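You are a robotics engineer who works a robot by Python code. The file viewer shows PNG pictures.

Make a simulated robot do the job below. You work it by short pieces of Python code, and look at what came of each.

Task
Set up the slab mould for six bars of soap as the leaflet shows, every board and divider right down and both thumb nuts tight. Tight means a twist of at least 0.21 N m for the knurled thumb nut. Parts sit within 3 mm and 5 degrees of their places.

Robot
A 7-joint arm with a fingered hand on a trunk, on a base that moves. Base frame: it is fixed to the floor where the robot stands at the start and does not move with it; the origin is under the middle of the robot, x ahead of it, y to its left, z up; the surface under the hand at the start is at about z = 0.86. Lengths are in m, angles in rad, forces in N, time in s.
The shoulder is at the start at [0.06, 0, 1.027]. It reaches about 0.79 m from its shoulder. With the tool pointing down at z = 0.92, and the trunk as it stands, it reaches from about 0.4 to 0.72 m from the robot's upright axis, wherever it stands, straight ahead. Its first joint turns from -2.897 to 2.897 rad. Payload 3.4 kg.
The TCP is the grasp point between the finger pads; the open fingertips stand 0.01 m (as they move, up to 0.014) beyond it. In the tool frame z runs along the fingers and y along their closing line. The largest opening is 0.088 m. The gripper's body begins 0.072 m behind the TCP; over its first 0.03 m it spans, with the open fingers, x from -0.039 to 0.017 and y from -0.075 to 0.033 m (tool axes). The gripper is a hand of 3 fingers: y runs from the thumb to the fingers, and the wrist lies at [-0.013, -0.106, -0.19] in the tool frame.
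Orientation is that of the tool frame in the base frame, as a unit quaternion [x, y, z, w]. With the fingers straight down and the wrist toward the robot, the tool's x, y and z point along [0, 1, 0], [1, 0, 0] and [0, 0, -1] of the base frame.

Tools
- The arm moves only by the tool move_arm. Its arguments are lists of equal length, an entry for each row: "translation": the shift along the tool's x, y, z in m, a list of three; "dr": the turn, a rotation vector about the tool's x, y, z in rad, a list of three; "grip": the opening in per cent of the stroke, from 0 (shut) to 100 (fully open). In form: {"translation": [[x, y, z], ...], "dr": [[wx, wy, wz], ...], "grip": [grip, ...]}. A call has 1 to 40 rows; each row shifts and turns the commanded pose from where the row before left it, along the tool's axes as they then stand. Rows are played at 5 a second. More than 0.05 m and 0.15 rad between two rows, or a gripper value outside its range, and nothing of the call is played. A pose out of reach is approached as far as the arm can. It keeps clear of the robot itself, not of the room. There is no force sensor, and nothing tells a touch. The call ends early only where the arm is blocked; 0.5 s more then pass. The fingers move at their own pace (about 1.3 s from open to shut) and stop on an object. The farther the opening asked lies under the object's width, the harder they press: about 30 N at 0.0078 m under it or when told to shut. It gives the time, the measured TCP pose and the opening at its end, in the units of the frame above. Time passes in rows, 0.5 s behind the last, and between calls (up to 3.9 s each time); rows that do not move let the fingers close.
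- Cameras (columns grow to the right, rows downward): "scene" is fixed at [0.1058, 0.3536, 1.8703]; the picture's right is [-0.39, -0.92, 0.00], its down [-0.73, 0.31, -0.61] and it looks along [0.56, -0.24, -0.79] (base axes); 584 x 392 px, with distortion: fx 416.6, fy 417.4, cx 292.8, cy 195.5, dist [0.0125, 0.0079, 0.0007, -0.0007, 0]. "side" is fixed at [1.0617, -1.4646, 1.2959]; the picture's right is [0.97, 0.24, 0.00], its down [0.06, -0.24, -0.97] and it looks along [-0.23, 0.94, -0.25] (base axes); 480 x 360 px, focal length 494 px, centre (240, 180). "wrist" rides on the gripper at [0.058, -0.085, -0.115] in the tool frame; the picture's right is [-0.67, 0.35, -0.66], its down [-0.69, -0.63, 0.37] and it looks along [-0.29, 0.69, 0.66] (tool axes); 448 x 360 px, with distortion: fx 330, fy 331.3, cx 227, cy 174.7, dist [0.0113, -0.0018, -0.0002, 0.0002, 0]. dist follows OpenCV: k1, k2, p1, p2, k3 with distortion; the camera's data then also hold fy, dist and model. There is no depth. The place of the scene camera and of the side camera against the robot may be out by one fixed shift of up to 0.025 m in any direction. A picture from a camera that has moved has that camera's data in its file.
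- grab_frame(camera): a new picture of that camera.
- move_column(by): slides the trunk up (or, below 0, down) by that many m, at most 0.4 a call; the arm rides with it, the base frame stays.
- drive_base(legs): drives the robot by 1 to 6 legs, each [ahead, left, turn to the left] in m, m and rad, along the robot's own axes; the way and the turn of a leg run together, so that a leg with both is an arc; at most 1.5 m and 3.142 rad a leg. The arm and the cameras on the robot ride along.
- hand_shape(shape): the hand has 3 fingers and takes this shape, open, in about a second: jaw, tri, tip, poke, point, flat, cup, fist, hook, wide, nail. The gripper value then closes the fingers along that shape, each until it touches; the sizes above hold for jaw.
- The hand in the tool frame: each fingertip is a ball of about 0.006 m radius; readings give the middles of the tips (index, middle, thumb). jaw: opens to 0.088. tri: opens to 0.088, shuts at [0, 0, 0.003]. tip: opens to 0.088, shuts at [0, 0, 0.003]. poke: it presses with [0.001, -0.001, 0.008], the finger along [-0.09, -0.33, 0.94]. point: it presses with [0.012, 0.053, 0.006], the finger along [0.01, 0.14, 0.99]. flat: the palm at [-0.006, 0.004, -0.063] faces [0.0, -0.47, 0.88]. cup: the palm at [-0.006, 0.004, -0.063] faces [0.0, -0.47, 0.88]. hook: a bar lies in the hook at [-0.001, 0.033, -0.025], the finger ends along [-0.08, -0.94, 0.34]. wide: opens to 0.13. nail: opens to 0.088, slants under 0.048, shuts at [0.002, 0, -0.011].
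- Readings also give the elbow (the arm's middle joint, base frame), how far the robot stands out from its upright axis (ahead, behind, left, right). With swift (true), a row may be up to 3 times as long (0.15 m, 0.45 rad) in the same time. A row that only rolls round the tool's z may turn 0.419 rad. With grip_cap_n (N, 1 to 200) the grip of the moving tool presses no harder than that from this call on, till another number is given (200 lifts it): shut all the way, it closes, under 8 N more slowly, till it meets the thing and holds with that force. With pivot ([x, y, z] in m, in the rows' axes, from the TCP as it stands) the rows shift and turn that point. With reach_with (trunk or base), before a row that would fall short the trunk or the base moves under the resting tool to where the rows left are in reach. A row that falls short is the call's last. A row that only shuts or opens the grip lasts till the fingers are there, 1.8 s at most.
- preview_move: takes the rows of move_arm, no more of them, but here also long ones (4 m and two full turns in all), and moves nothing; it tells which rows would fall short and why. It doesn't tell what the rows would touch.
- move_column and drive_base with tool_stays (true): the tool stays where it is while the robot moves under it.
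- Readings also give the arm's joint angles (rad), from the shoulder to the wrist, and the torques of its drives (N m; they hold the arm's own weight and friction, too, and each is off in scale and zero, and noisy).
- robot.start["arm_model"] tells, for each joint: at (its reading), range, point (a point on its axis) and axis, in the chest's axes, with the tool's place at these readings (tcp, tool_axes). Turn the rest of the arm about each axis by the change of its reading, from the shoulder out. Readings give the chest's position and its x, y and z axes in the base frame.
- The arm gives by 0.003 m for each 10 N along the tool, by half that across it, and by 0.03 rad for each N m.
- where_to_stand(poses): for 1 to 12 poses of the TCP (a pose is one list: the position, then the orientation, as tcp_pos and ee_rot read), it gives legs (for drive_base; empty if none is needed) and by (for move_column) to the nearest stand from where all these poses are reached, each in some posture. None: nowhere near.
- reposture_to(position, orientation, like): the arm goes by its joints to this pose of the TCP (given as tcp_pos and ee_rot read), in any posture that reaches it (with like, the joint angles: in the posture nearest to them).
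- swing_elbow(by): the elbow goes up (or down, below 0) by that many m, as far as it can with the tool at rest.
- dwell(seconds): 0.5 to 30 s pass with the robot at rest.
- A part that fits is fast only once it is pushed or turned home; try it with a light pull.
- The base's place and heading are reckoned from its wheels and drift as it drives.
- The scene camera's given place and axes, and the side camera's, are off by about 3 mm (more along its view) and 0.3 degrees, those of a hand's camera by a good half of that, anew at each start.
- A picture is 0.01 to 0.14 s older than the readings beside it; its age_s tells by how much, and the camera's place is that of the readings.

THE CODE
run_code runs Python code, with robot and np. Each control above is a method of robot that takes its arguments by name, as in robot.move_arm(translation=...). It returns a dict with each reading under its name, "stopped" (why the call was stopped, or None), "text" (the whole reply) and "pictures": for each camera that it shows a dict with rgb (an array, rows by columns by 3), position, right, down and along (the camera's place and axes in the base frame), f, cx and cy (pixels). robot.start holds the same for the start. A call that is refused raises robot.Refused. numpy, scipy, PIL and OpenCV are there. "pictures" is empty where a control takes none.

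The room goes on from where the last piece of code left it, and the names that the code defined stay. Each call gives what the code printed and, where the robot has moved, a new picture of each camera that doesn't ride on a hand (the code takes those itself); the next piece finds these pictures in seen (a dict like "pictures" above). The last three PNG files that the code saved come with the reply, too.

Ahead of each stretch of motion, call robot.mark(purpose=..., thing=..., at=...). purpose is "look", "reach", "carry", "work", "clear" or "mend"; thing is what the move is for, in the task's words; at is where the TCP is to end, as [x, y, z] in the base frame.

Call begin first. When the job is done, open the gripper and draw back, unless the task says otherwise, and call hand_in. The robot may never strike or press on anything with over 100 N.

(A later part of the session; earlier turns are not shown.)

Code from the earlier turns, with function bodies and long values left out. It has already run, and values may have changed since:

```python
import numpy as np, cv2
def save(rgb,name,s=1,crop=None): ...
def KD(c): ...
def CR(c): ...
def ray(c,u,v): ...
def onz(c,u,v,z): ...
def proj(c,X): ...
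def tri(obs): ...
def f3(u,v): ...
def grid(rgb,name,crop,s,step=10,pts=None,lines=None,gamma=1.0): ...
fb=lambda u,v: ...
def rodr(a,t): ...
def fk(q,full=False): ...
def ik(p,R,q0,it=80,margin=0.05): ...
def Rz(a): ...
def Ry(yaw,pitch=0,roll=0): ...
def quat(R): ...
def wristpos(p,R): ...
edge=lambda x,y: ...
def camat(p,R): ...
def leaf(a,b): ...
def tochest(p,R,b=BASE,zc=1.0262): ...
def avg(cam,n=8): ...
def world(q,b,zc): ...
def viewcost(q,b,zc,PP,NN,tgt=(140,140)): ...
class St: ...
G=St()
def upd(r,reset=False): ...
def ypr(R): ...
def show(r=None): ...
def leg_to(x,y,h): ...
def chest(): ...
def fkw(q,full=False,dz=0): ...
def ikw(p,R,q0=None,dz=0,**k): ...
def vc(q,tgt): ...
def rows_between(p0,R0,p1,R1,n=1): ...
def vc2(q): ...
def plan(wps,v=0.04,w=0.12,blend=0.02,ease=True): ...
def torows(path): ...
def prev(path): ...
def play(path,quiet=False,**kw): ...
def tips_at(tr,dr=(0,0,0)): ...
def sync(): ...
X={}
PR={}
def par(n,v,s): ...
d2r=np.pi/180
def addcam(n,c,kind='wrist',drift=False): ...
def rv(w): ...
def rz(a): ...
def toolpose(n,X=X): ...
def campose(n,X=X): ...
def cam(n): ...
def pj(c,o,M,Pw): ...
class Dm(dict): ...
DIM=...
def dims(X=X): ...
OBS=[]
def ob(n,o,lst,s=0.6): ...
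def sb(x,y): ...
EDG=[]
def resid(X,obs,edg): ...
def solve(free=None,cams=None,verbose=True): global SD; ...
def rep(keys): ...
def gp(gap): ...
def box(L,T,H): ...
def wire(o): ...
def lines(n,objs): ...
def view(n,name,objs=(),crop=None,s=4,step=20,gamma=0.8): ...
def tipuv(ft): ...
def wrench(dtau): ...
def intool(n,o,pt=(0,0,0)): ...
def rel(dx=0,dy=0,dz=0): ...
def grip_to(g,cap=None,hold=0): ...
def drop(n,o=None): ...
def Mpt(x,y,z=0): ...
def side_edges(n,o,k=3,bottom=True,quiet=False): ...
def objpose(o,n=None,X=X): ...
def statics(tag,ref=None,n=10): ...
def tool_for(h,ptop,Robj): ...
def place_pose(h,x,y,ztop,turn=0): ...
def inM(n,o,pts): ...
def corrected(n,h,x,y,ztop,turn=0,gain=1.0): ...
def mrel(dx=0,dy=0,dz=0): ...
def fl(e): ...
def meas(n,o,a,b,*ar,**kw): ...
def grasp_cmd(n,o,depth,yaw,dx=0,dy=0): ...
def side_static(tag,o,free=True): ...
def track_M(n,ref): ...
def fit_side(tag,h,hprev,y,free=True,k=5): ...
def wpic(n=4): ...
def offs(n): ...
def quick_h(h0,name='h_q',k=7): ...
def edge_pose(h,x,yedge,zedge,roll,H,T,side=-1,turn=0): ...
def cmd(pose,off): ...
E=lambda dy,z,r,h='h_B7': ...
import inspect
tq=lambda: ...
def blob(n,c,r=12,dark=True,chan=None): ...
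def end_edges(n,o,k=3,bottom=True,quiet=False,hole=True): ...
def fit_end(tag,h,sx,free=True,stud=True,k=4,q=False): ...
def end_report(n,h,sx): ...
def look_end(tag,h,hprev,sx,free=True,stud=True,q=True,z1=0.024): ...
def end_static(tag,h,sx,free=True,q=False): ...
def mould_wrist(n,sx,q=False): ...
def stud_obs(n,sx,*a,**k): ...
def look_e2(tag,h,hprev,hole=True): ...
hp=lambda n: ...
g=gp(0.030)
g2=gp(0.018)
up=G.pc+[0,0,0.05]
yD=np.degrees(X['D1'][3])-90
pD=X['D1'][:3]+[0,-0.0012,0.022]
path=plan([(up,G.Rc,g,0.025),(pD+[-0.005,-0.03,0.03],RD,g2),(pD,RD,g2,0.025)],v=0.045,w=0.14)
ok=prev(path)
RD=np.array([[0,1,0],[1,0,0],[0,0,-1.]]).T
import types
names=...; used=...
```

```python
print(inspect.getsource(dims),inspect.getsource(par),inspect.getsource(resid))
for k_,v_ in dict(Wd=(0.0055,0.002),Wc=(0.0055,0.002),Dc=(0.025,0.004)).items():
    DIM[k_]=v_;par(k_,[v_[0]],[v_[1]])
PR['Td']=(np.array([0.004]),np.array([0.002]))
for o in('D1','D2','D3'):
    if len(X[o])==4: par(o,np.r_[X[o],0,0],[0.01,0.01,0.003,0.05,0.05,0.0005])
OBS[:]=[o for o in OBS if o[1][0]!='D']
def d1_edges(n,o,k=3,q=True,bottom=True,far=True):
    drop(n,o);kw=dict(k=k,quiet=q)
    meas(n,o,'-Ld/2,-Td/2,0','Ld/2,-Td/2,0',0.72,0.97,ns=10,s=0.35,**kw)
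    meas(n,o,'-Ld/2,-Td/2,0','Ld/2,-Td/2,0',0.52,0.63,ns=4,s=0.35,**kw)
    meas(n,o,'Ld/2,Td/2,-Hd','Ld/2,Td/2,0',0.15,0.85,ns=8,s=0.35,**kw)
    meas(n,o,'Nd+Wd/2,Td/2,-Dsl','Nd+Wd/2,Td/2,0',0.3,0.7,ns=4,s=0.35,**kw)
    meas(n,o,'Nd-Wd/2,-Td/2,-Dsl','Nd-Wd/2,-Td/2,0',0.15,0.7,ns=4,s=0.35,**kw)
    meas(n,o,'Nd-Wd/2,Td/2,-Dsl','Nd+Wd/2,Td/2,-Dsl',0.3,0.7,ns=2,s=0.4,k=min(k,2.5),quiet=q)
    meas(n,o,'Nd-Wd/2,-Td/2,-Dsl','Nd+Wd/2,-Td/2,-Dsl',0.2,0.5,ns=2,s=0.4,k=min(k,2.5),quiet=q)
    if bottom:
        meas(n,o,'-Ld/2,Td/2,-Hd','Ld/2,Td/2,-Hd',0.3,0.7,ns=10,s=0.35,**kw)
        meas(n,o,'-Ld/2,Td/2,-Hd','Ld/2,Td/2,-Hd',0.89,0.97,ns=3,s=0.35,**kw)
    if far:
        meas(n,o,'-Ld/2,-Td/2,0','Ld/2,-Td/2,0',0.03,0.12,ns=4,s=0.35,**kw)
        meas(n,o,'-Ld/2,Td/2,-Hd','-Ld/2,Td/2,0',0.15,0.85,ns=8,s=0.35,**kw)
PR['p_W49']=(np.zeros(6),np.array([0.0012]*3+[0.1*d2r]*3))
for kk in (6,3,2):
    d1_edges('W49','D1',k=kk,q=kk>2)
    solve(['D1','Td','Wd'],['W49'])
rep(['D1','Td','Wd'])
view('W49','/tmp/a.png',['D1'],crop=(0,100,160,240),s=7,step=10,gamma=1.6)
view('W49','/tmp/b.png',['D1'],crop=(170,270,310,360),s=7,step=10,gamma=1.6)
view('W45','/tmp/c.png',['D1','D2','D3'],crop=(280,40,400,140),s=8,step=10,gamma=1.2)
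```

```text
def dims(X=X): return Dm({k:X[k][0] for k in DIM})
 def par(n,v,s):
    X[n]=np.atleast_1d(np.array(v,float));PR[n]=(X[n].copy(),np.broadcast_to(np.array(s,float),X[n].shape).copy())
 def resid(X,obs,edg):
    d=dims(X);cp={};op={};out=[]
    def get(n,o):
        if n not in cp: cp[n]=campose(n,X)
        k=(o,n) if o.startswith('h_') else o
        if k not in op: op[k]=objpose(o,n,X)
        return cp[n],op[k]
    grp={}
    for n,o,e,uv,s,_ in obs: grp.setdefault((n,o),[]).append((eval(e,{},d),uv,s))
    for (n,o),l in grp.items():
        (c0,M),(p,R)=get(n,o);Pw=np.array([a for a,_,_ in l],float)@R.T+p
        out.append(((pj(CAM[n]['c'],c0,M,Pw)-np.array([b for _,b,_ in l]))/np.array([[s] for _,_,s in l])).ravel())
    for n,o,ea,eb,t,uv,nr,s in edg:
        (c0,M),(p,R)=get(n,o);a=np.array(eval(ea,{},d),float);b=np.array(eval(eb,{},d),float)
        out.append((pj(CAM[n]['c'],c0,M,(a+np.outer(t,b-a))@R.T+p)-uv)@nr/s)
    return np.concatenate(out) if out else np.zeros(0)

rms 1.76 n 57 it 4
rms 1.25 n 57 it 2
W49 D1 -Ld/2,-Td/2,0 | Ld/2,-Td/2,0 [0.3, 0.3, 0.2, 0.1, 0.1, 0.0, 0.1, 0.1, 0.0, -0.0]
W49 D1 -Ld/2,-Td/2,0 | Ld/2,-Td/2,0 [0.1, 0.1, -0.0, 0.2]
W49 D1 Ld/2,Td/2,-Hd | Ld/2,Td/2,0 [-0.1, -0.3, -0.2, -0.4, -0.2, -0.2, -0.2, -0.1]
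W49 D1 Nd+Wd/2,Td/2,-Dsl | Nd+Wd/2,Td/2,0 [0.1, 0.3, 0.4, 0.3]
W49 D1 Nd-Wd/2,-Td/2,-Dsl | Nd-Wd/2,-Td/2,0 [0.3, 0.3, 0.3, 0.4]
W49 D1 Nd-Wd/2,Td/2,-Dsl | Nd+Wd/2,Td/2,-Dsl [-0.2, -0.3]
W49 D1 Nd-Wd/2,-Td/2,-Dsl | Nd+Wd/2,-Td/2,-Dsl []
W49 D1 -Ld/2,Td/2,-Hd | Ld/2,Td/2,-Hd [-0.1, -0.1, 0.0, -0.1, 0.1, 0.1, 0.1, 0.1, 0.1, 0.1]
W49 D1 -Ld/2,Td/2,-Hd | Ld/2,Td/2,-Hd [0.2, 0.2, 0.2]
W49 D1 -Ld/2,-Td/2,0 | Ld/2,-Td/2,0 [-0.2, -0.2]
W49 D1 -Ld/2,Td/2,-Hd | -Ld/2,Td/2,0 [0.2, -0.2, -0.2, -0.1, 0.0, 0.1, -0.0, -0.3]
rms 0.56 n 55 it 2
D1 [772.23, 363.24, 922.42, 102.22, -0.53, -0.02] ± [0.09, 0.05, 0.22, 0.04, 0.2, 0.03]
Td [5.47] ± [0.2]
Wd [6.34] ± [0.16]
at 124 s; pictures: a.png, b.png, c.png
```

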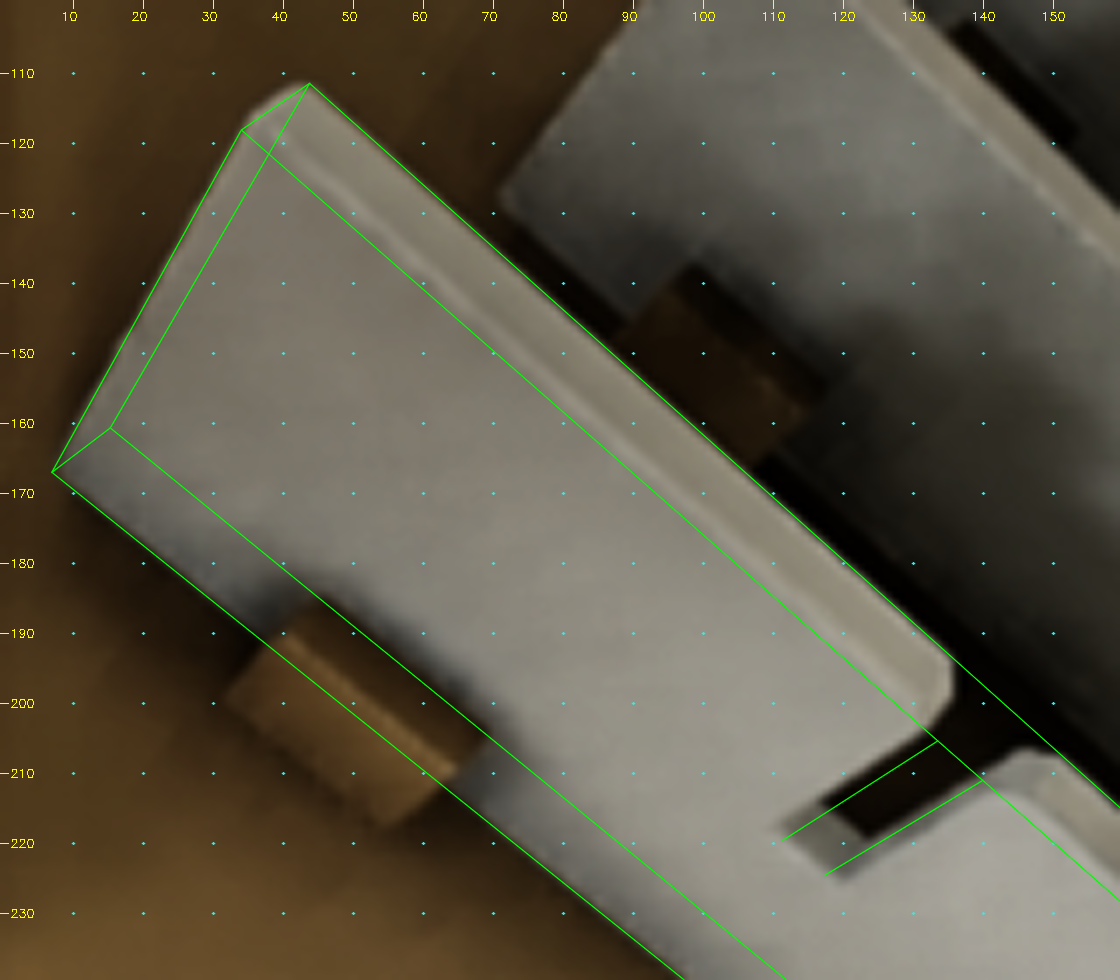

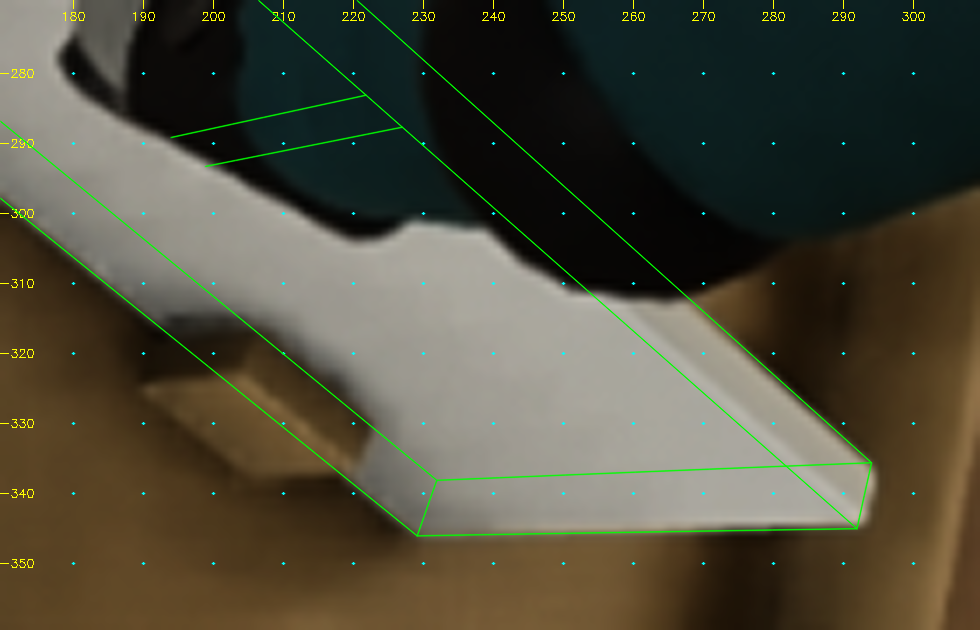

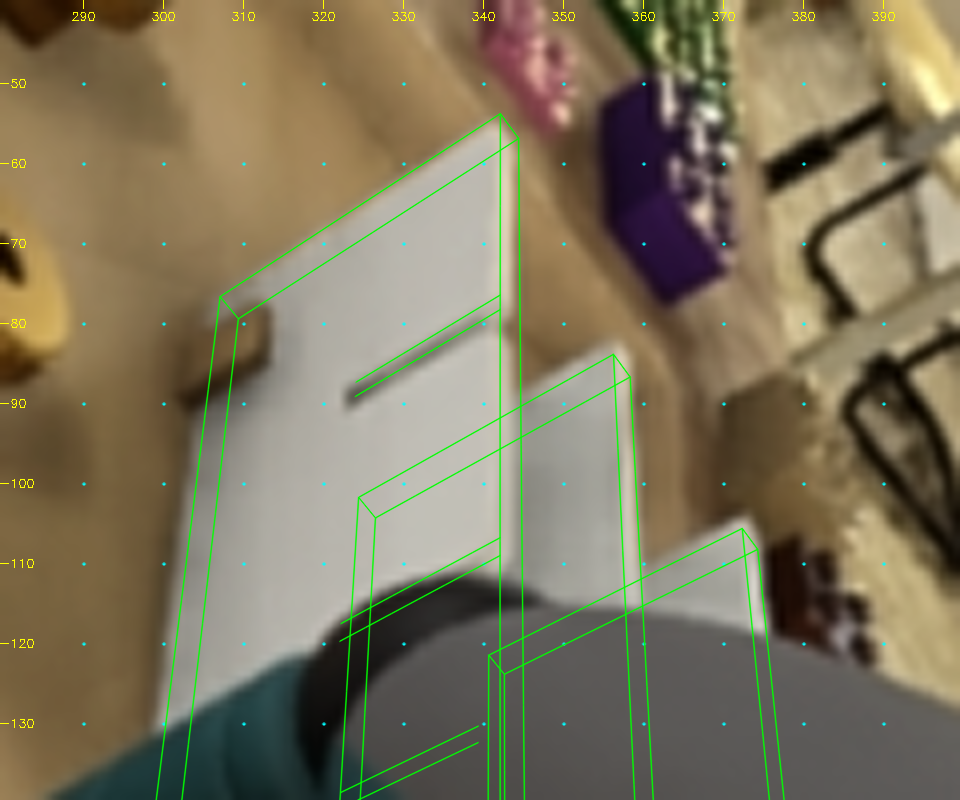

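```python
X['Td'][0]=0.0042
_w=wire
def wire(o):
    oo=o[2:] if o.startswith('h_') else o
    if oo[:2]=='D1': return box('Ld','Td','Hd')+[(f'{x}*Nd+{s}*Wd/2,Td/2,0',f'{x}*Nd+{s}*Wd/2,Td/2,-Dsl') for x in(-1,1) for s in(-1,1)]+[(f'{x}*Nd-Wd/2,Td/2,-Dsl',f'{x}*Nd+Wd/2,Td/2,-Dsl') for x in(-1,1)]
    if oo[0]=='D': return box('Lc','Td','Hc')+[(f'{s}*Wc/2,Td/2,-Hc',f'{s}*Wc/2,Td/2,-Hc+Dc') for s in(-1,1)]+[('-Wc/2,Td/2,-Hc+Dc','Wc/2,Td/2,-Hc+Dc')]
    return _w(o)
def d1_all(kk,q):
    n='W49';d1_edges(n,'D1',k=kk,q=q)
    meas(n,'D1','-Ld/2,Td/2,0','Ld/2,Td/2,0',0.72,0.97,ns=10,s=0.5,k=kk,pol='r',thr=0.3,quiet=q)
    for n in('W28','W36','W29','W37'):
        drop(n,'D1')
        meas(n,'D1','Ld/2,Td/2,-Hd','Ld/2,Td/2,0',0.15,0.85,ns=6,s=0.4,k=kk,quiet=q)
        meas(n,'D1','-Ld/2,Td/2,-Hd','Ld/2,Td/2,-Hd',0.6,0.72,ns=3,s=0.4,k=kk,quiet=q);meas(n,'D1','-Ld/2,Td/2,-Hd','Ld/2,Td/2,-Hd',0.89,0.97,ns=3,s=0.4,k=kk,quiet=q)
        meas(n,'D1','Nd+Wd/2,Td/2,-Dsl','Nd+Wd/2,Td/2,0',0.3,0.7,ns=3,s=0.4,k=min(kk,2.5),quiet=q)
        meas(n,'D1','-Ld/2,-Td/2,0','Ld/2,-Td/2,0',0.75,0.97,ns=5,s=0.6,k=min(kk,2.5),quiet=q)
    n='S26';drop(n,'D1')
    meas(n,'D1','Ld/2,Td/2,-Hd','Ld/2,Td/2,0',0.15,0.85,ns=4,s=0.3,k=1.5,quiet=q);meas(n,'D1','-Ld/2,Td/2,-Hd','-Ld/2,Td/2,0',0.15,0.85,ns=4,s=0.3,k=1.5,quiet=q)
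    meas(n,'D1','-Ld/2,Td/2,-Hd','Ld/2,Td/2,-Hd',0.3,0.7,ns=6,s=0.3,k=1.5,quiet=q);meas(n,'D1','-Ld/2,-Td/2,0','Ld/2,-Td/2,0',0.05,0.95,ns=12,s=0.3,k=1.5,pol=0,quiet=q)
cams=['W49','W28','W36','W29','W37','S26']
for kk in (4,3,2):
    d1_all(kk,kk>2)
    solve(['D1','Td','Wd','Ld','Hd','Nd','Dsl','p_W49','p_W28','p_W29','p_W36','p_W37'],cams)
rep(['D1','Td','Wd','Ld','Hd','Nd','Dsl','p_W49'])
view('W49','/tmp/a.png',['D1'],crop=(0,100,160,240),s=7,step=10,gamma=1.6)
```

```text
rms 0.55 n 281 it 3
rms 0.56 n 281 it 1
W49 D1 -Ld/2,-Td/2,0 | Ld/2,-Td/2,0 [0.2, 0.2, 0.2, 0.1, -0.0, 0.0, 0.0, -0.0, -0.2, -0.1]
W49 D1 -Ld/2,-Td/2,0 | Ld/2,-Td/2,0 [0.1, 0.1, 0.0, 0.1]
W49 D1 Ld/2,Td/2,-Hd | Ld/2,Td/2,0 [0.2, 0.1, 0.0, -0.0, 0.1, 0.0, -0.0, 0.1]
W49 D1 Nd+Wd/2,Td/2,-Dsl | Nd+Wd/2,Td/2,0 [-0.4, -0.2, -0.1, -0.1]
W49 D1 Nd-Wd/2,-Td/2,-Dsl | Nd-Wd/2,-Td/2,0 [-0.1, -0.1, 0.0, 0.1]
W49 D1 Nd-Wd/2,Td/2,-Dsl | Nd+Wd/2,Td/2,-Dsl [0.4, 0.3]
W49 D1 Nd-Wd/2,-Td/2,-Dsl | Nd+Wd/2,-Td/2,-Dsl [-0.4, -0.4]
W49 D1 -Ld/2,Td/2,-Hd | Ld/2,Td/2,-Hd [-0.0, -0.0, 0.0, -0.1, 0.0, 0.0, -0.0, -0.1, 0.0, -0.1]
W49 D1 -Ld/2,Td/2,-Hd | Ld/2,Td/2,-Hd [-0.1, -0.1, -0.1]
W49 D1 -Ld/2,-Td/2,0 | Ld/2,-Td/2,0 [-0.0, -0.0]
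W49 D1 -Ld/2,Td/2,-Hd | -Ld/2,Td/2,0 [-0.1, -0.3, -0.2, -0.0, 0.2, 0.3, 0.3, 0.1]
W49 D1 -Ld/2,Td/2,0 | Ld/2,Td/2,0 [-0.2, -0.2, -0.2, -0.0, -0.2, -0.2, -0.1, 0.0, 0.3, 0.2]
W28 D1 Ld/2,Td/2,-Hd | Ld/2,Td/2,0 [0.0, -0.1, -0.2, -0.0, -0.3, -0.1]
W28 D1 -Ld/2,Td/2,-Hd | Ld/2,Td/2,-Hd [0.1, 0.0, 0.0]
W28 D1 -Ld/2,Td/2,-Hd | Ld/2,Td/2,-Hd [-0.1, -0.1, -0.1]
W28 D1 Nd+Wd/2,Td/2,-Dsl | Nd+Wd/2,Td/2,0 [0.2, 0.2, 0.1]
W28 D1 -Ld/2,-Td/2,0 | Ld/2,-Td/2,0 [0.0, 0.1, 0.0, -0.0, -0.0]
W36 D1 Ld/2,Td/2,-Hd | Ld/2,Td/2,0 [0.2, 0.0, 0.0, 0.1, 0.1, 0.1]
W36 D1 -Ld/2,Td/2,-Hd | Ld/2,Td/2,-Hd [-0.0, 0.1, 0.3]
W36 D1 -Ld/2,Td/2,-Hd | Ld/2,Td/2,-Hd [-0.0, 0.1, 0.2]
W36 D1 Nd+Wd/2,Td/2,-Dsl | Nd+Wd/2,Td/2,0 [-0.0, 0.0, 0.1]
W36 D1 -Ld/2,-Td/2,0 | Ld/2,-Td/2,0 [-0.1, -0.1, -0.0, -0.1, 0.4]
W29 D1 Ld/2,Td/2,-Hd | Ld/2,Td/2,0 [-0.2, -0.4, 0.0, -0.2, -0.2, -0.1]
W29 D1 -Ld/2,Td/2,-Hd | Ld/2,Td/2,-Hd [0.1, 0.1]
W29 D1 -Ld/2,Td/2,-Hd | Ld/2,Td/2,-Hd [-0.1, -0.2, -0.1]
W29 D1 Nd+Wd/2,Td/2,-Dsl | Nd+Wd/2,Td/2,0 [0.2, 0.2, 0.2]
W29 D1 -Ld/2,-Td/2,0 | Ld/2,-Td/2,0 [-1.2, 0.2, 0.2, 0.2, -0.1]
W37 D1 Ld/2,Td/2,-Hd | Ld/2,Td/2,0 [0.0, -0.1, 0.1, 0.0]
W37 D1 -Ld/2,Td/2,-Hd | Ld/2,Td/2,-Hd [0.1, 0.1, 0.1]
W37 D1 -Ld/2,Td/2,-Hd | Ld/2,Td/2,-Hd [-0.0, -0.1, 0.1]
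W37 D1 Nd+Wd/2,Td/2,-Dsl | Nd+Wd/2,Td/2,0 [0.1, 0.1, -0.1]
W37 D1 -Ld/2,-Td/2,0 | Ld/2,-Td/2,0 [-0.5, -0.0, -0.0]
S26 D1 Ld/2,Td/2,-Hd | Ld/2,Td/2,0 [0.1, 0.1, 0.1, 0.1]
S26 D1 -Ld/2,Td/2,-Hd | -Ld/2,Td/2,0 [-0.2, -0.3, 0.0, -0.0]
S26 D1 -Ld/2,Td/2,-Hd | Ld/2,Td/2,-Hd [0.2, 0.1, 0.2, 0.1, 0.1, 0.1]
S26 D1 -Ld/2,-Td/2,0 | Ld/2,-Td/2,0 [0.1, -0.1, 0.1, -0.2, -0.0, -0.0, 0.0, -0.2, -0.1, -0.0, -0.0, -0.2]
rms 0.56 n 281 it 0
D1 [772.69, 362.41, 921.96, 102.14, 0.27, 0.0] ± [0.32, 0.18, 0.24, 0.1, 0.19, 0.03]
Td [4.48] ± [0.09]
Wd [5.96] ± [0.13]
Ld [176.33] ± [0.39]
Hd [55.01] ± [0.2]
Nd [30.3] ± [0.16]
Dsl [25.58] ± [0.26]
p_W49 [-0.44, -0.7, 0.16, 0.04, -0.02, 0.04] ± [0.28, 0.15, 0.34, 0.08, 0.1, 0.09]
at 124 s; pictures: a.png
```

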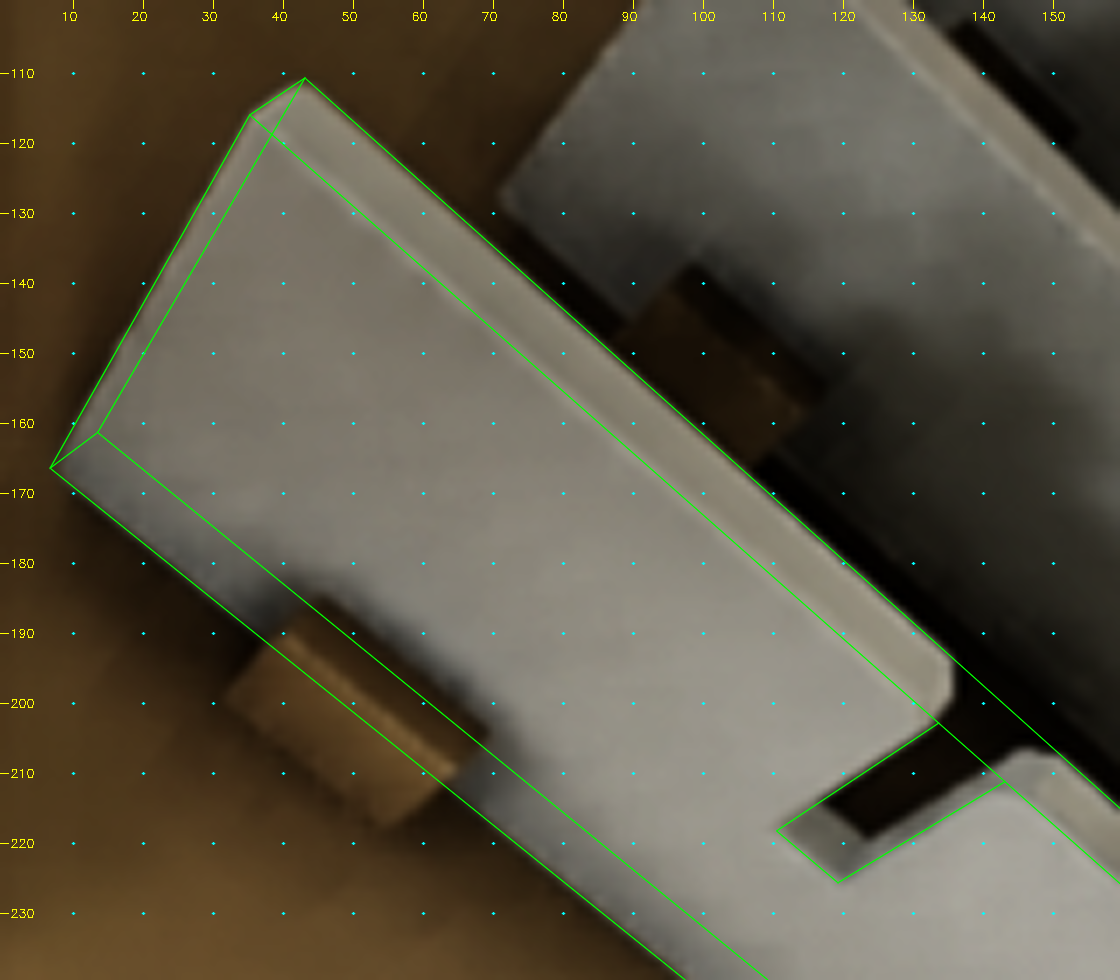

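```python
d=dims();print(intool('W49','D1'))
pg,Rg=grasp_cmd('W49','D1',0.009,np.degrees(X['D1'][3])-90,dx=0.0005,dy=0.0005)
robot.mark(purpose='reach',thing='long divider',at=pg.tolist())
t0=tq()
play(plan([(pg+[0,0,0.015],Rg),(pg,Rg)],v=0.012,blend=0.005))
n='W50';addcam(n,wpic(6))
for kk in (6,3): d1_edges(n,'D1',k=kk,q=kk>3);solve(['p_'+n],[n])
v=intool(n,'D1');print(v,wrench(tq()-t0));rep(['p_'+n])
view(n,'/tmp/a.png',['D1'],s=2,step=40)
```

```text
[ 2.0006  2.3534 21.6461]
t 125.7 stop None tcp [0.7742 0.3639 0.9121] err mm [-0.3653  0.0506 -0.3506] ZYX [12.1793  0.072   0.0892] roterr deg [ 0.0841  0.1912 -0.0043] gap 0.0178
  q [ 0.337  1.124  1.012  1.408 -1.646  0.799  1.203] tau [-0.02, -11.32, 4.2, -3.61, -0.19, -0.17, 0.09] chest [0.1956, 0.0811, 1.113] elbow [0.4987, 0.094, 1.2102]
rms 0.46 n 52 it 3
W50 D1 -Ld/2,-Td/2,0 | Ld/2,-Td/2,0 [0.1, 0.1, 0.1, 0.0, 0.1, 0.0, 0.0, -0.2, -0.0, -0.1]
W50 D1 -Ld/2,-Td/2,0 | Ld/2,-Td/2,0 [-0.0]
W50 D1 Ld/2,Td/2,-Hd | Ld/2,Td/2,0 [0.1, 0.1, 0.0, 0.1, 0.1, 0.0, 0.1, 0.1]
W50 D1 Nd+Wd/2,Td/2,-Dsl | Nd+Wd/2,Td/2,0 [-0.4, -0.3, -0.3, -0.3]
W50 D1 Nd-Wd/2,-Td/2,-Dsl | Nd-Wd/2,-Td/2,0 [-0.0, 0.0, 0.1, 0.1]
W50 D1 Nd-Wd/2,Td/2,-Dsl | Nd+Wd/2,Td/2,-Dsl [0.2, 0.3]
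W50 D1 Nd-Wd/2,-Td/2,-Dsl | Nd+Wd/2,-Td/2,-Dsl [-0.5, -0.6]
W50 D1 -Ld/2,Td/2,-Hd | Ld/2,Td/2,-Hd [-0.0, -0.0, -0.1, 0.0, -0.1, 0.0]
W50 D1 -Ld/2,Td/2,-Hd | Ld/2,Td/2,-Hd [-0.1, -0.2, -0.1]
W50 D1 -Ld/2,-Td/2,0 | Ld/2,-Td/2,0 [0.1, 0.1, 0.1, 0.1]
W50 D1 -Ld/2,Td/2,-Hd | -Ld/2,Td/2,0 [-0.2, -0.1, -0.1, -0.0, 0.1, 0.2, 0.2, 0.2]
rms 0.47 n 52 it 1
[-1.1305 -2.1491 -9.1914] [ 5.241   4.0912 -2.8192 -0.5543  0.5727 -0.2103]
p_W50 [0.05, 0.12, 0.5, 0.09, -0.02, -0.0] ± [0.06, 0.04, 0.11, 0.05, 0.06, 0.04]
at 126 s; pictures: scene, side, a.png
```

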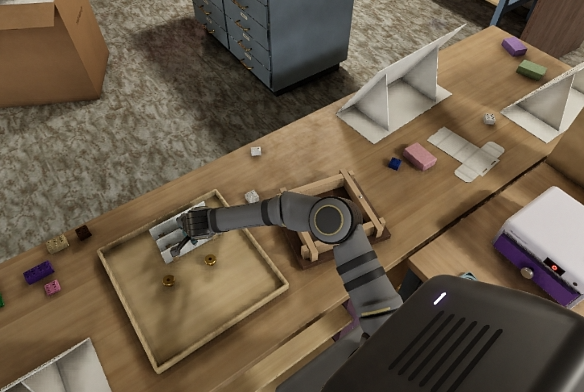

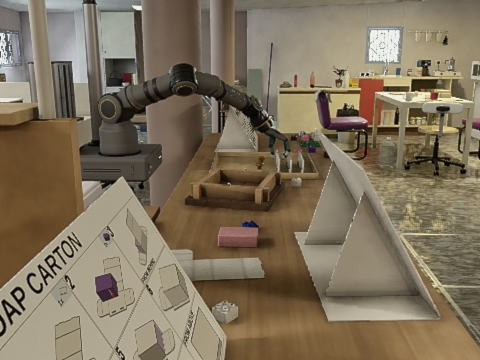

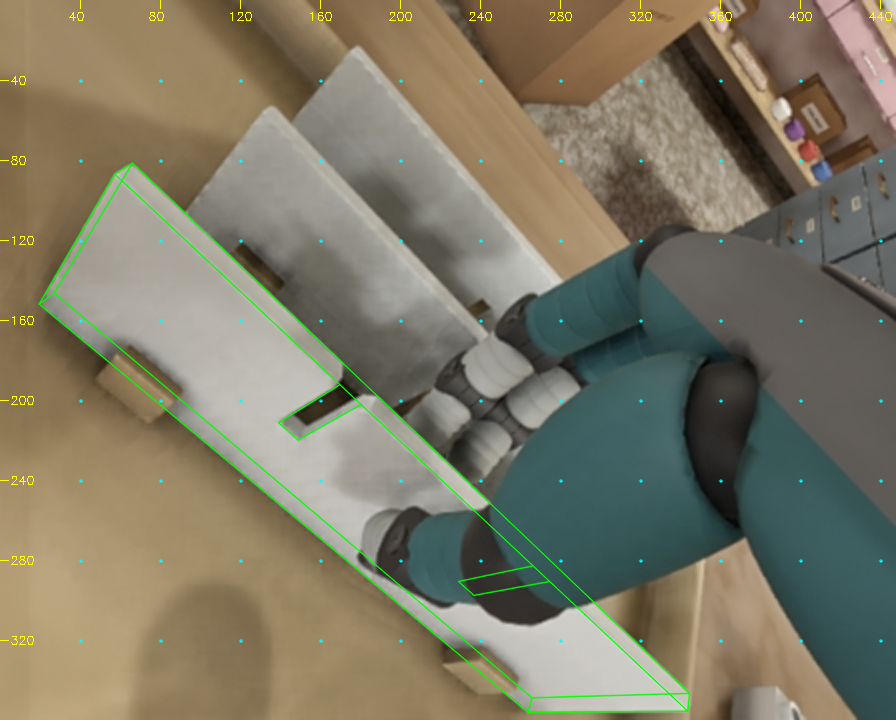

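```python
p1=rel(0,-1.6,0)
robot.mark(purpose='reach',thing='long divider',at=p1.tolist())
play([(p1,G.Rc,gp(0.013)),(p1,G.Rc,0)],grip_cap_n=10)
n='W51';addcam(n,wpic(6));par('h_D1',np.r_[-0.001,-0.0005,-0.0092,0,0,0],[0.0015,0.0015,0.0015,0.05,0.05,0.05])
for kk in (8,4,2): d1_edges(n,'h_D1',k=kk,q=True);solve(['h_D1'],[n])
rep(['h_D1']);print(G.r['fingertips'])
view(n,'/tmp/a.png',['h_D1'],s=2,step=40)
```

```text
t 127.4 stop None tcp [0.7738 0.3628 0.9121] err mm [ 0.7986 -0.7118 -0.3479] ZYX [12.1793  0.072   0.0892] roterr deg [ 0.0841  0.1912 -0.0043] gap 0.001
  q [ 0.344  1.119  1.012  1.417 -1.648  0.798  1.206] tau [-0.25, -10.83, 4.13, -3.85, -0.22, -0.19, 0.11] chest [0.1957, 0.0811, 1.113] elbow [0.499, 0.0904, 1.2089]
rms 2.77 n 52 it 6
rms 0.43 n 52 it 1
rms 0.43 n 52 it 0
h_D1 [0.2, -0.07, -8.61, 1.44, -0.1, -0.41] ± [0.05, 0.08, 0.12, 0.09, 0.07, 0.04]
[[0.0054, 0.0053, 0.0037], [-0.0096, 0.0056, 0.0027], [0.0007, -0.0072, 0.0024]]
at 127 s; pictures: scene, side, a.png
```

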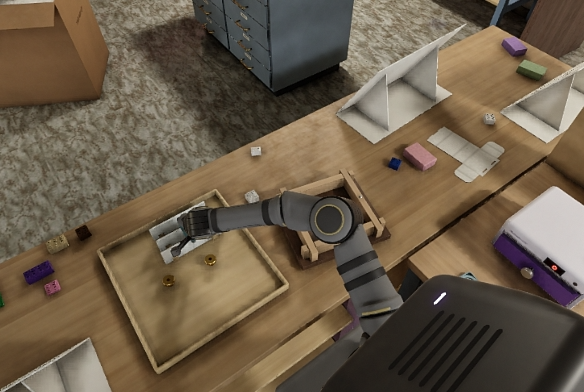

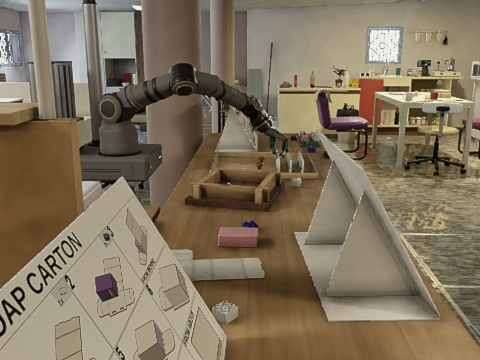

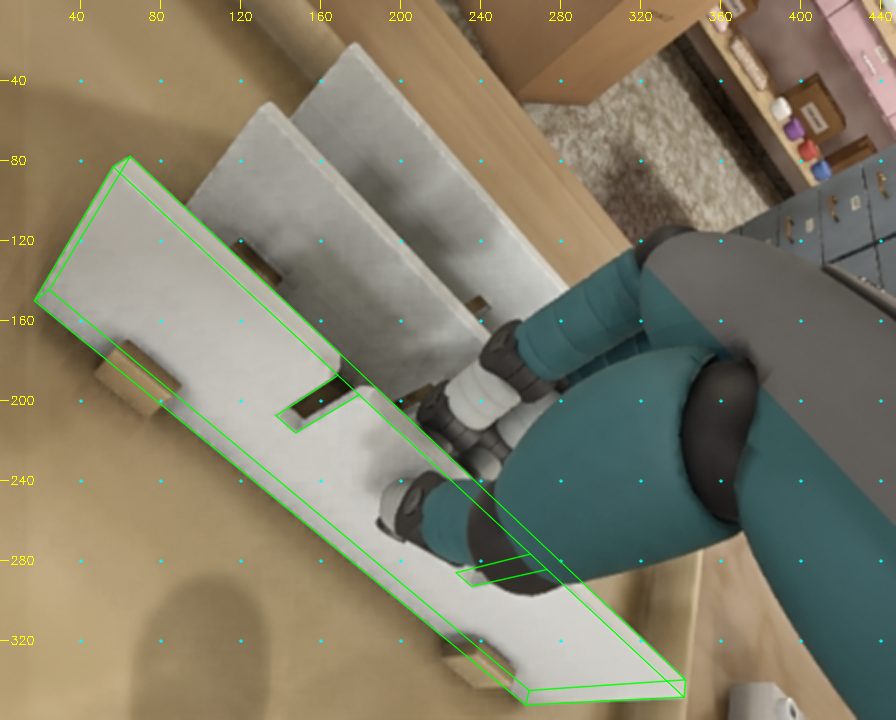

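```python
X['h_D1'][3]=0.01
ph,Rh=place_pose('h_D1',0,0,0.052+d.Hd,turn=0);ph=ph-[0,0.0013,0];print(ph,ypr(Rh))
up=G.pc+[0,0,0.03]
robot.mark(purpose='carry',thing='long divider',at=ph.tolist())
play(plan([(up,G.Rc)],v=0.015),grip_cap_n=10)
n='W52';addcam(n,wpic(3));par('h_D1a',X['h_D1'].copy(),[0.0015,0.0015,0.0015,0.05,0.05,0.05])
for kk in (8,4,2): d1_edges(n,'h_D1a',k=kk,q=True);solve(['h_D1a'],[n],kk==2)
rep(['h_D1a'])
if abs(X['h_D1a'][2]-X['h_D1'][2])<0.003:
    ph,Rh=place_pose('h_D1a',0,0,0.052+d.Hd,turn=0);ph=ph-[0,0.0013,0];print(ph,ypr(Rh))
    path=plan([(np.r_[G.pc[:2]+[-0.004,-0.03],0.997],G.Rc,0,0.03),(np.r_[ph[0],ph[1]+0.01,0.997],Rh),(ph,Rh,0,0.02)],v=0.04,w=0.1)
    if prev(path):
        play(path,grip_cap_n=10)
        n='W53';addcam(n,wpic(8));statics('53',n);par('h_D1b',X['h_D1a'].copy(),[0.0015,0.0015,0.0015,0.05,0.05,0.05])
        for kk in (8,4,2): d1_edges(n,'h_D1b',k=kk,q=True);solve(['h_D1b'],[n],kk==2)
        rep(['h_D1b'])
        view(n,'/tmp/a.png',['h_D1b','M','E1m','E2m'],s=2,step=40)
        view('D53','/tmp/b.png',['h_D1b'],crop=(180,130,300,215),s=8,step=10)
        view('S53','/tmp/c.png',['h_D1b'],crop=(260,160,400,280),s=7,step=10)
else: view(n,'/tmp/a.png',['h_D1a'],s=2,step=40)
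```

```text
[ 0.7112 -0.022   0.98  ] [-1.5627 -0.5726  0.1005]
t 128.9 stop None tcp [0.7743 0.3633 0.9427] err mm [ 1.2986 -0.2118  0.2521] ZYX [12.1793  0.072   0.0892] roterr deg [ 0.0841  0.1912 -0.0043] gap 0.0006
  q [ 0.368  1.087  1.075  1.414 -1.6    0.848  1.148] tau [-0.51, -11.34, 4.4, -4.09, -0.11, -0.13, 0.09] chest [0.1971, 0.0797, 1.1148] elbow [0.4962, 0.0881, 1.2219]
rms 0.58 n 52 it 1
h_D1a [0.24, 0.21, -8.54, 3.5, -0.68, -1.94] ± [0.06, 0.09, 0.12, 0.1, 0.07, 0.05]
[ 0.7114 -0.022   0.9801] [-3.1168 -3.4844  0.7398]
14 rows: every row is in reach
fingertips at the last pose, as now bent (base frame): [[0.716, -0.017, 0.976], [0.716, -0.031, 0.977], [0.704, -0.021, 0.977]]
t 132.8 stop None tcp [ 0.7122 -0.0231  0.9801] err mm [ 0.8026 -1.136  -0.0051] ZYX [-3.1919 -3.4587  0.9885] roterr deg [ 0.2493  0.012  -0.06  ] gap 0.0009
  q [ 1.649  0.82   1.325  2.016 -1.436  0.482  0.771] tau [-0.49, -7.15, 3.92, -3.8, -0.11, -0.45, 0.15] chest [0.1955, 0.079, 1.115] elbow [0.3136, -0.0969, 1.2861]
rms 0.48 n 52 it 0
h_D1b [0.24, -0.24, -8.79, 3.43, 0.43, -1.84] ± [0.05, 0.08, 0.12, 0.09, 0.07, 0.04]
at 133 s; pictures: scene, side, a.png, b.png, c.png
```

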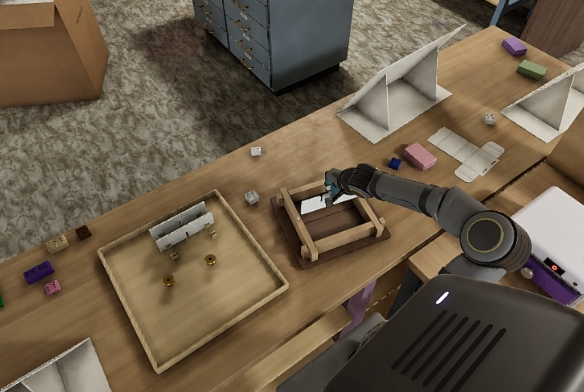

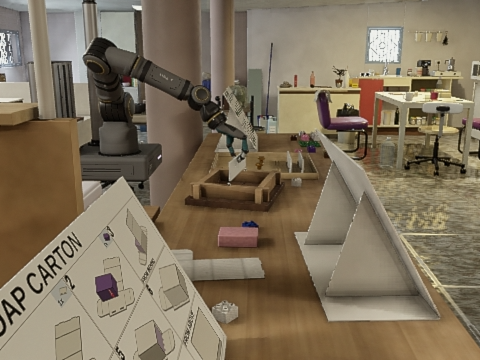

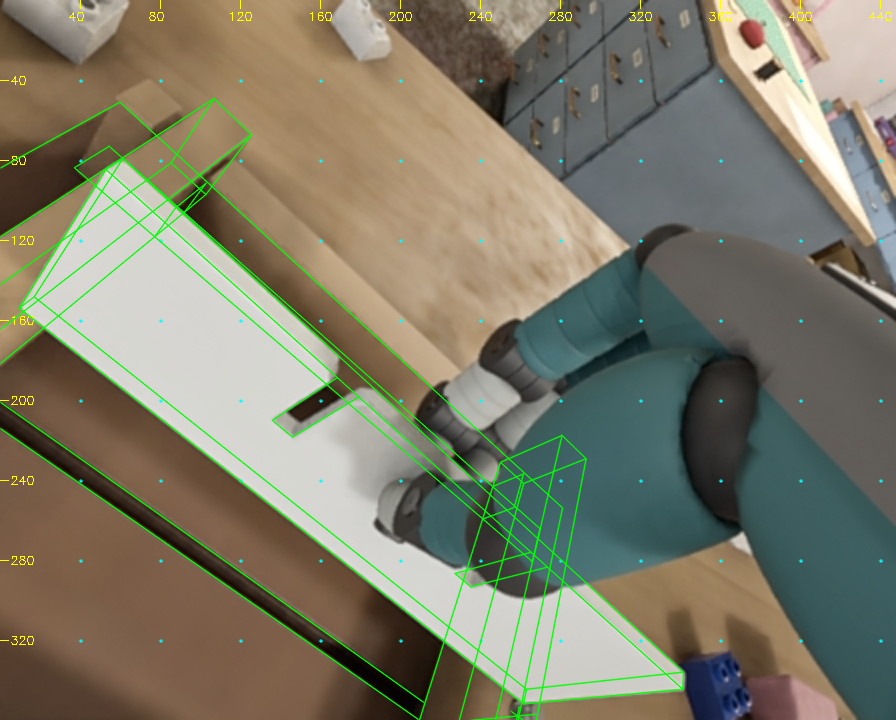

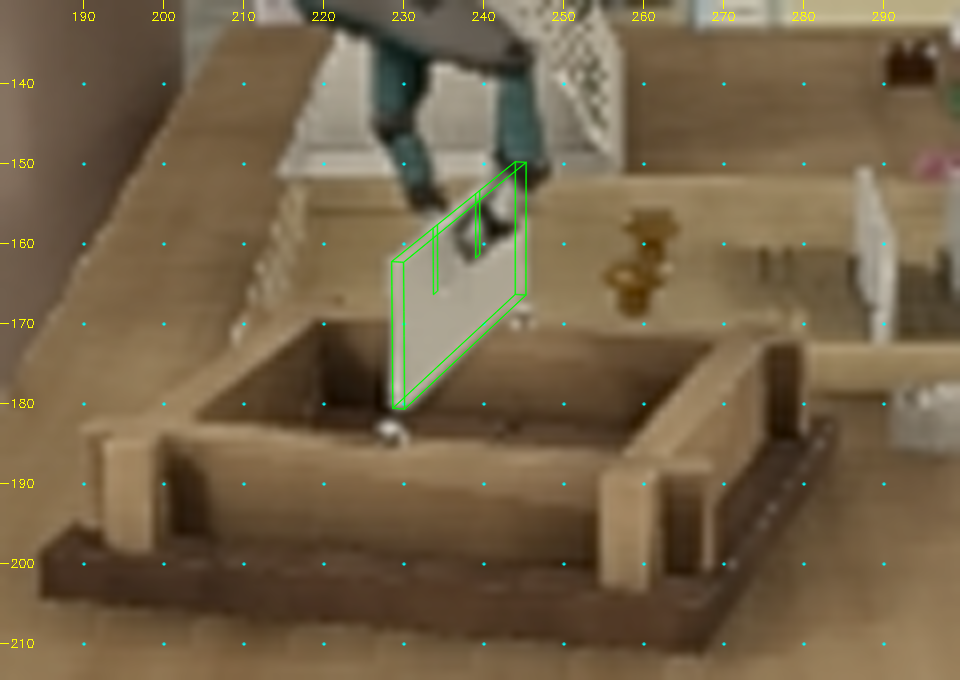

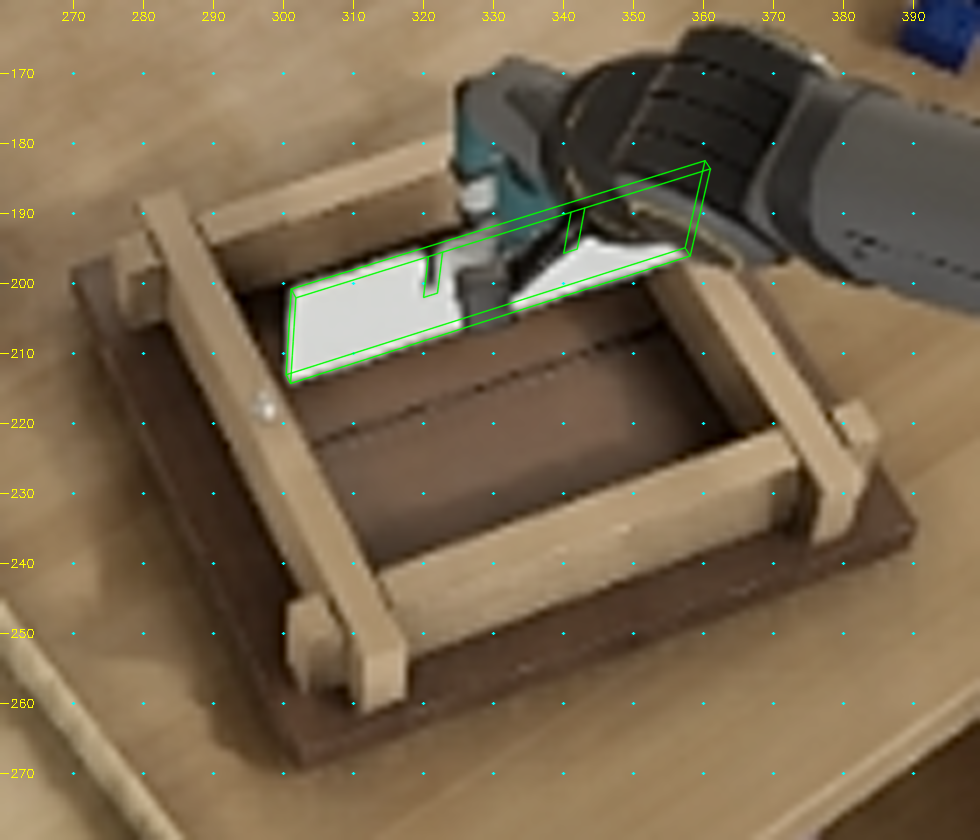

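```python
n='W53';h='h_D1b'
view(n,'/tmp/a.png',['E2m'],crop=(0,30,150,230),s=5,step=20,gamma=0.7)
view(n,'/tmp/b.png',['E1m'],crop=(170,280,300,360),s=8,step=10,gamma=0.6)
def d1_mould(n,q=True,t=(0.05,0.8),k=3):
    drop(n,'M')
    meas(n,'M','-Lsl/2,Wsl/2,0','Lsl/2,Wsl/2,0',*t,k=k,ns=14,quiet=q,pol=-1);meas(n,'M','-Lsl/2,-Wsl/2,0','Lsl/2,-Wsl/2,0',*t,k=k,ns=14,quiet=q,pol=1)
d1_mould(n,False)
meas(n,'E2m','-Le/2,Te/2,-He','Le/2,Te/2,-He',0.3,0.5,k=3,ns=6,add=False,thr=0.5)
meas(n,'E2m','-Le/2,Te/2,0','Le/2,Te/2,0',0.02,0.42,k=3,ns=10,add=False,thr=0.5)
meas(n,'E2m','-Le/2,-Te/2,0','Le/2,-Te/2,0',0.02,0.42,k=3,ns=10,add=False,thr=0.5)
meas(n,'E1m','-Le/2,Te/2,-He','Le/2,Te/2,-He',0.5,0.7,k=3,ns=6,add=False,thr=0.5)
meas(n,'E1m','-Le/2,Te/2,0','Le/2,Te/2,0',0.5,0.6,k=3,ns=4,add=False,thr=0.5)
```

```text
W53 M -Lsl/2,Wsl/2,0 | Lsl/2,Wsl/2,0 [0.0, 0.0, 0.4, 0.4, 0.4, 0.4, 0.5, 0.4, 0.4, 0.3, 0.4, 0.4, 0.3, 0.3]
W53 M -Lsl/2,-Wsl/2,0 | Lsl/2,-Wsl/2,0 [0.7, 0.6, 0.2, 0.2, 0.2, 0.1, 0.1, 0.2, 0.2, 0.2, 0.2, 0.2, 0.2, 0.3]
W53 E2m -Le/2,Te/2,-He | Le/2,Te/2,-He [-1.2, -1.0]
W53 E2m -Le/2,Te/2,0 | Le/2,Te/2,0 [1.0, -0.9, -1.0, -1.1, -1.0, -2.3]
W53 E2m -Le/2,-Te/2,0 | Le/2,-Te/2,0 [-1.3, -0.9, -0.5, -0.3, -0.2, -0.1, -0.1, 0.0, 0.0]
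W53 E1m -Le/2,Te/2,-He | Le/2,Te/2,-He [-0.4, -0.3, -0.2]
W53 E1m -Le/2,Te/2,0 | Le/2,Te/2,0 [0.6, -3.0]
at 133 s; pictures: a.png, b.png
```

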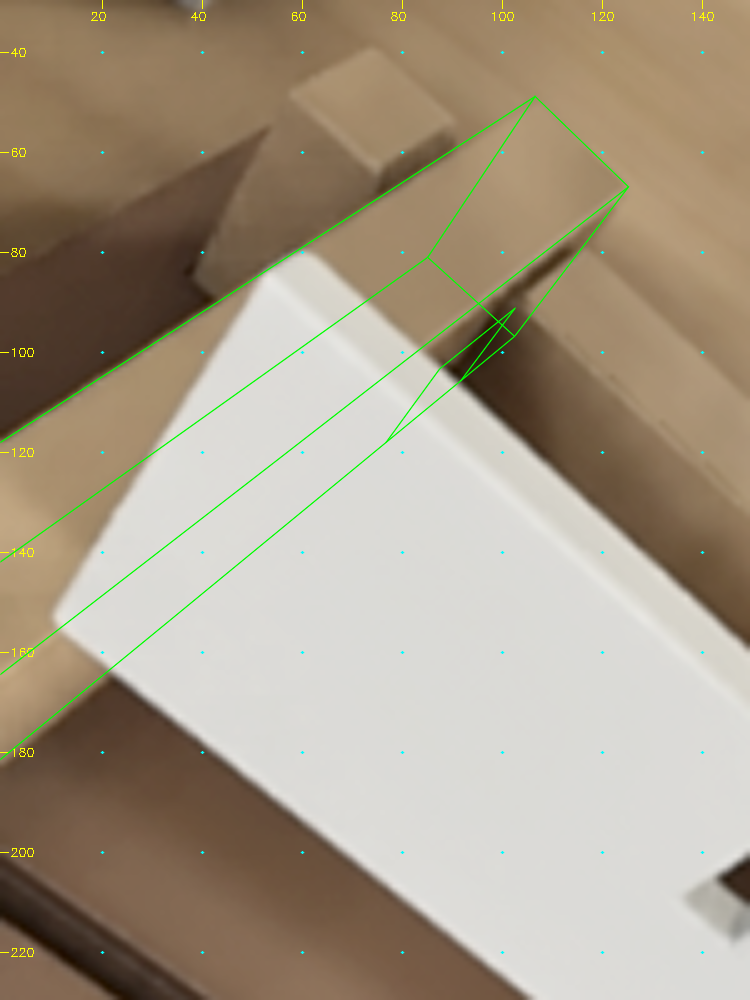

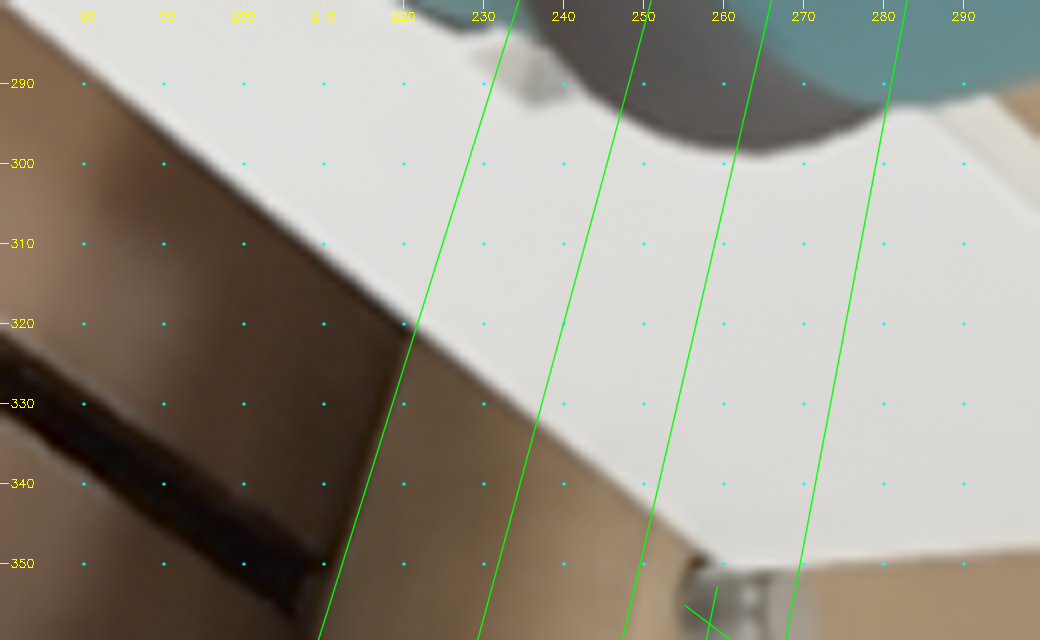

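```python
for o,sx in(('E1m',-1),('E2m',1)): par(o,np.r_[Mpt(sx*d.Ns,0,d.He),X['M'][3]+sx*np.pi/2],[0.0003,0.0004,0.0002,0.005])
def d1_static(tag,h,q=True,low=False):
    S,D='S'+tag,'D'+tag;drop(S,h);drop(D,h)
    meas(S,h,'Ld/2,Td/2,-Hd','Ld/2,Td/2,0',0.2 if not low else 0.75,0.85,ns=4 if not low else 1+1,s=0.4,k=1.5,quiet=q)
    meas(S,h,'-Ld/2,-Td/2,0','Ld/2,-Td/2,0',0.72,0.97,ns=5,s=0.4,k=1.5,quiet=q)
    meas(S,h,'-Ld/2,Td/2,-Hd','Ld/2,Td/2,-Hd',0.64,0.94,ns=5,s=0.4,k=1.5,quiet=q)
    meas(D,h,'-Ld/2,Td/2,-Hd','-Ld/2,Td/2,0',0.2 if not low else 0.75,0.85,ns=4 if not low else 2,s=0.4,k=1.5,quiet=q)
    meas(D,h,'-Ld/2,Td/2,0','Ld/2,Td/2,0',0.05,0.3,ns=3,s=0.4,k=1.5,quiet=q)
def d1_report(n,h):
    e=inM(n,h,[[-d.Ld/2,0,-d.Hd],[0,0,-d.Hd],[d.Ld/2,0,-d.Hd],[0,0,0]]);print('right, mid, left bottom; top\n',e.round(2));print(offs(n))
    print('inner faces',inM(n,'E1m',[[0,d.Te/2,0]])[0,0].round(2),inM(n,'E2m',[[0,d.Te/2,0]])[0,0].round(2))
PR['p_'+n]=(np.zeros(6),np.array([0.0015]*3+[0.12*d2r]*3))
drop(n,'E1m');drop(n,'E2m')
meas(n,'E2m','-Le/2,Te/2,-He','Le/2,Te/2,-He',0.42,0.49,k=3,ns=4,thr=0.5,s=0.4)
meas(n,'E2m','-Le/2,-Te/2,0','Le/2,-Te/2,0',0.27,0.42,k=3,ns=5,thr=0.5,s=0.5)
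meas(n,'E1m','-Le/2,Te/2,-He','Le/2,Te/2,-He',0.54,0.68,k=3,ns=5,thr=0.5,s=0.4)
d1_static('53',h,False)
solve([h,'p_'+n,'E1m','E2m'],[n,'S53','D53']);rep([h,'p_'+n,'E1m','E2m']);d1_report(n,h)
```

```text
W53 E2m -Le/2,Te/2,-He | Le/2,Te/2,-He [-1.0]
W53 E2m -Le/2,-Te/2,0 | Le/2,-Te/2,0 [-0.2, 0.1, -0.0, -0.0]
W53 E1m -Le/2,Te/2,-He | Le/2,Te/2,-He [-0.3, -0.3]
S53 h_D1b Ld/2,Td/2,-Hd | Ld/2,Td/2,0 [-0.7, -0.8, -1.0, -0.9]
S53 h_D1b -Ld/2,-Td/2,0 | Ld/2,-Td/2,0 [-0.1, 0.1, -0.0, -0.0, 0.0]
S53 h_D1b -Ld/2,Td/2,-Hd | Ld/2,Td/2,-Hd [0.0, 0.0, -0.1, -0.1, 0.1]
D53 h_D1b -Ld/2,Td/2,-Hd | -Ld/2,Td/2,0 [-0.3, -0.1, -0.1, -0.3]
D53 h_D1b -Ld/2,Td/2,0 | Ld/2,Td/2,0 [-0.4, -0.3, -0.9]
rms 0.56 n 108 it 3
h_D1b [0.25, -0.25, -8.79, 3.43, 0.41, -1.83] ± [0.05, 0.08, 0.12, 0.09, 0.07, 0.04]
p_W53 [-0.38, 0.67, 0.6, -0.07, 0.02, -0.07] ± [0.25, 0.36, 0.45, 0.11, 0.11, 0.08]
E1m [709.13, -118.13, 920.87, -1.13] ± [0.3, 0.34, 0.2, 0.28]
E2m [713.06, 77.6, 920.96, 179.07] ± [0.3, 0.34, 0.2, 0.25]
right, mid, left bottom; top
 [[-88.15  -0.19  51.39]
 [ -0.01  -0.52  53.29]
 [ 88.13  -0.86  55.19]
 [ -1.2   -0.52 108.29]]
(array([0.0009, 0.0001, 0.001 ]), array([ 0.0026,  0.0014, -0.0023]))
inner faces -89.06 89.57
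at 133 s; pictures: none, as the robot has not moved
```

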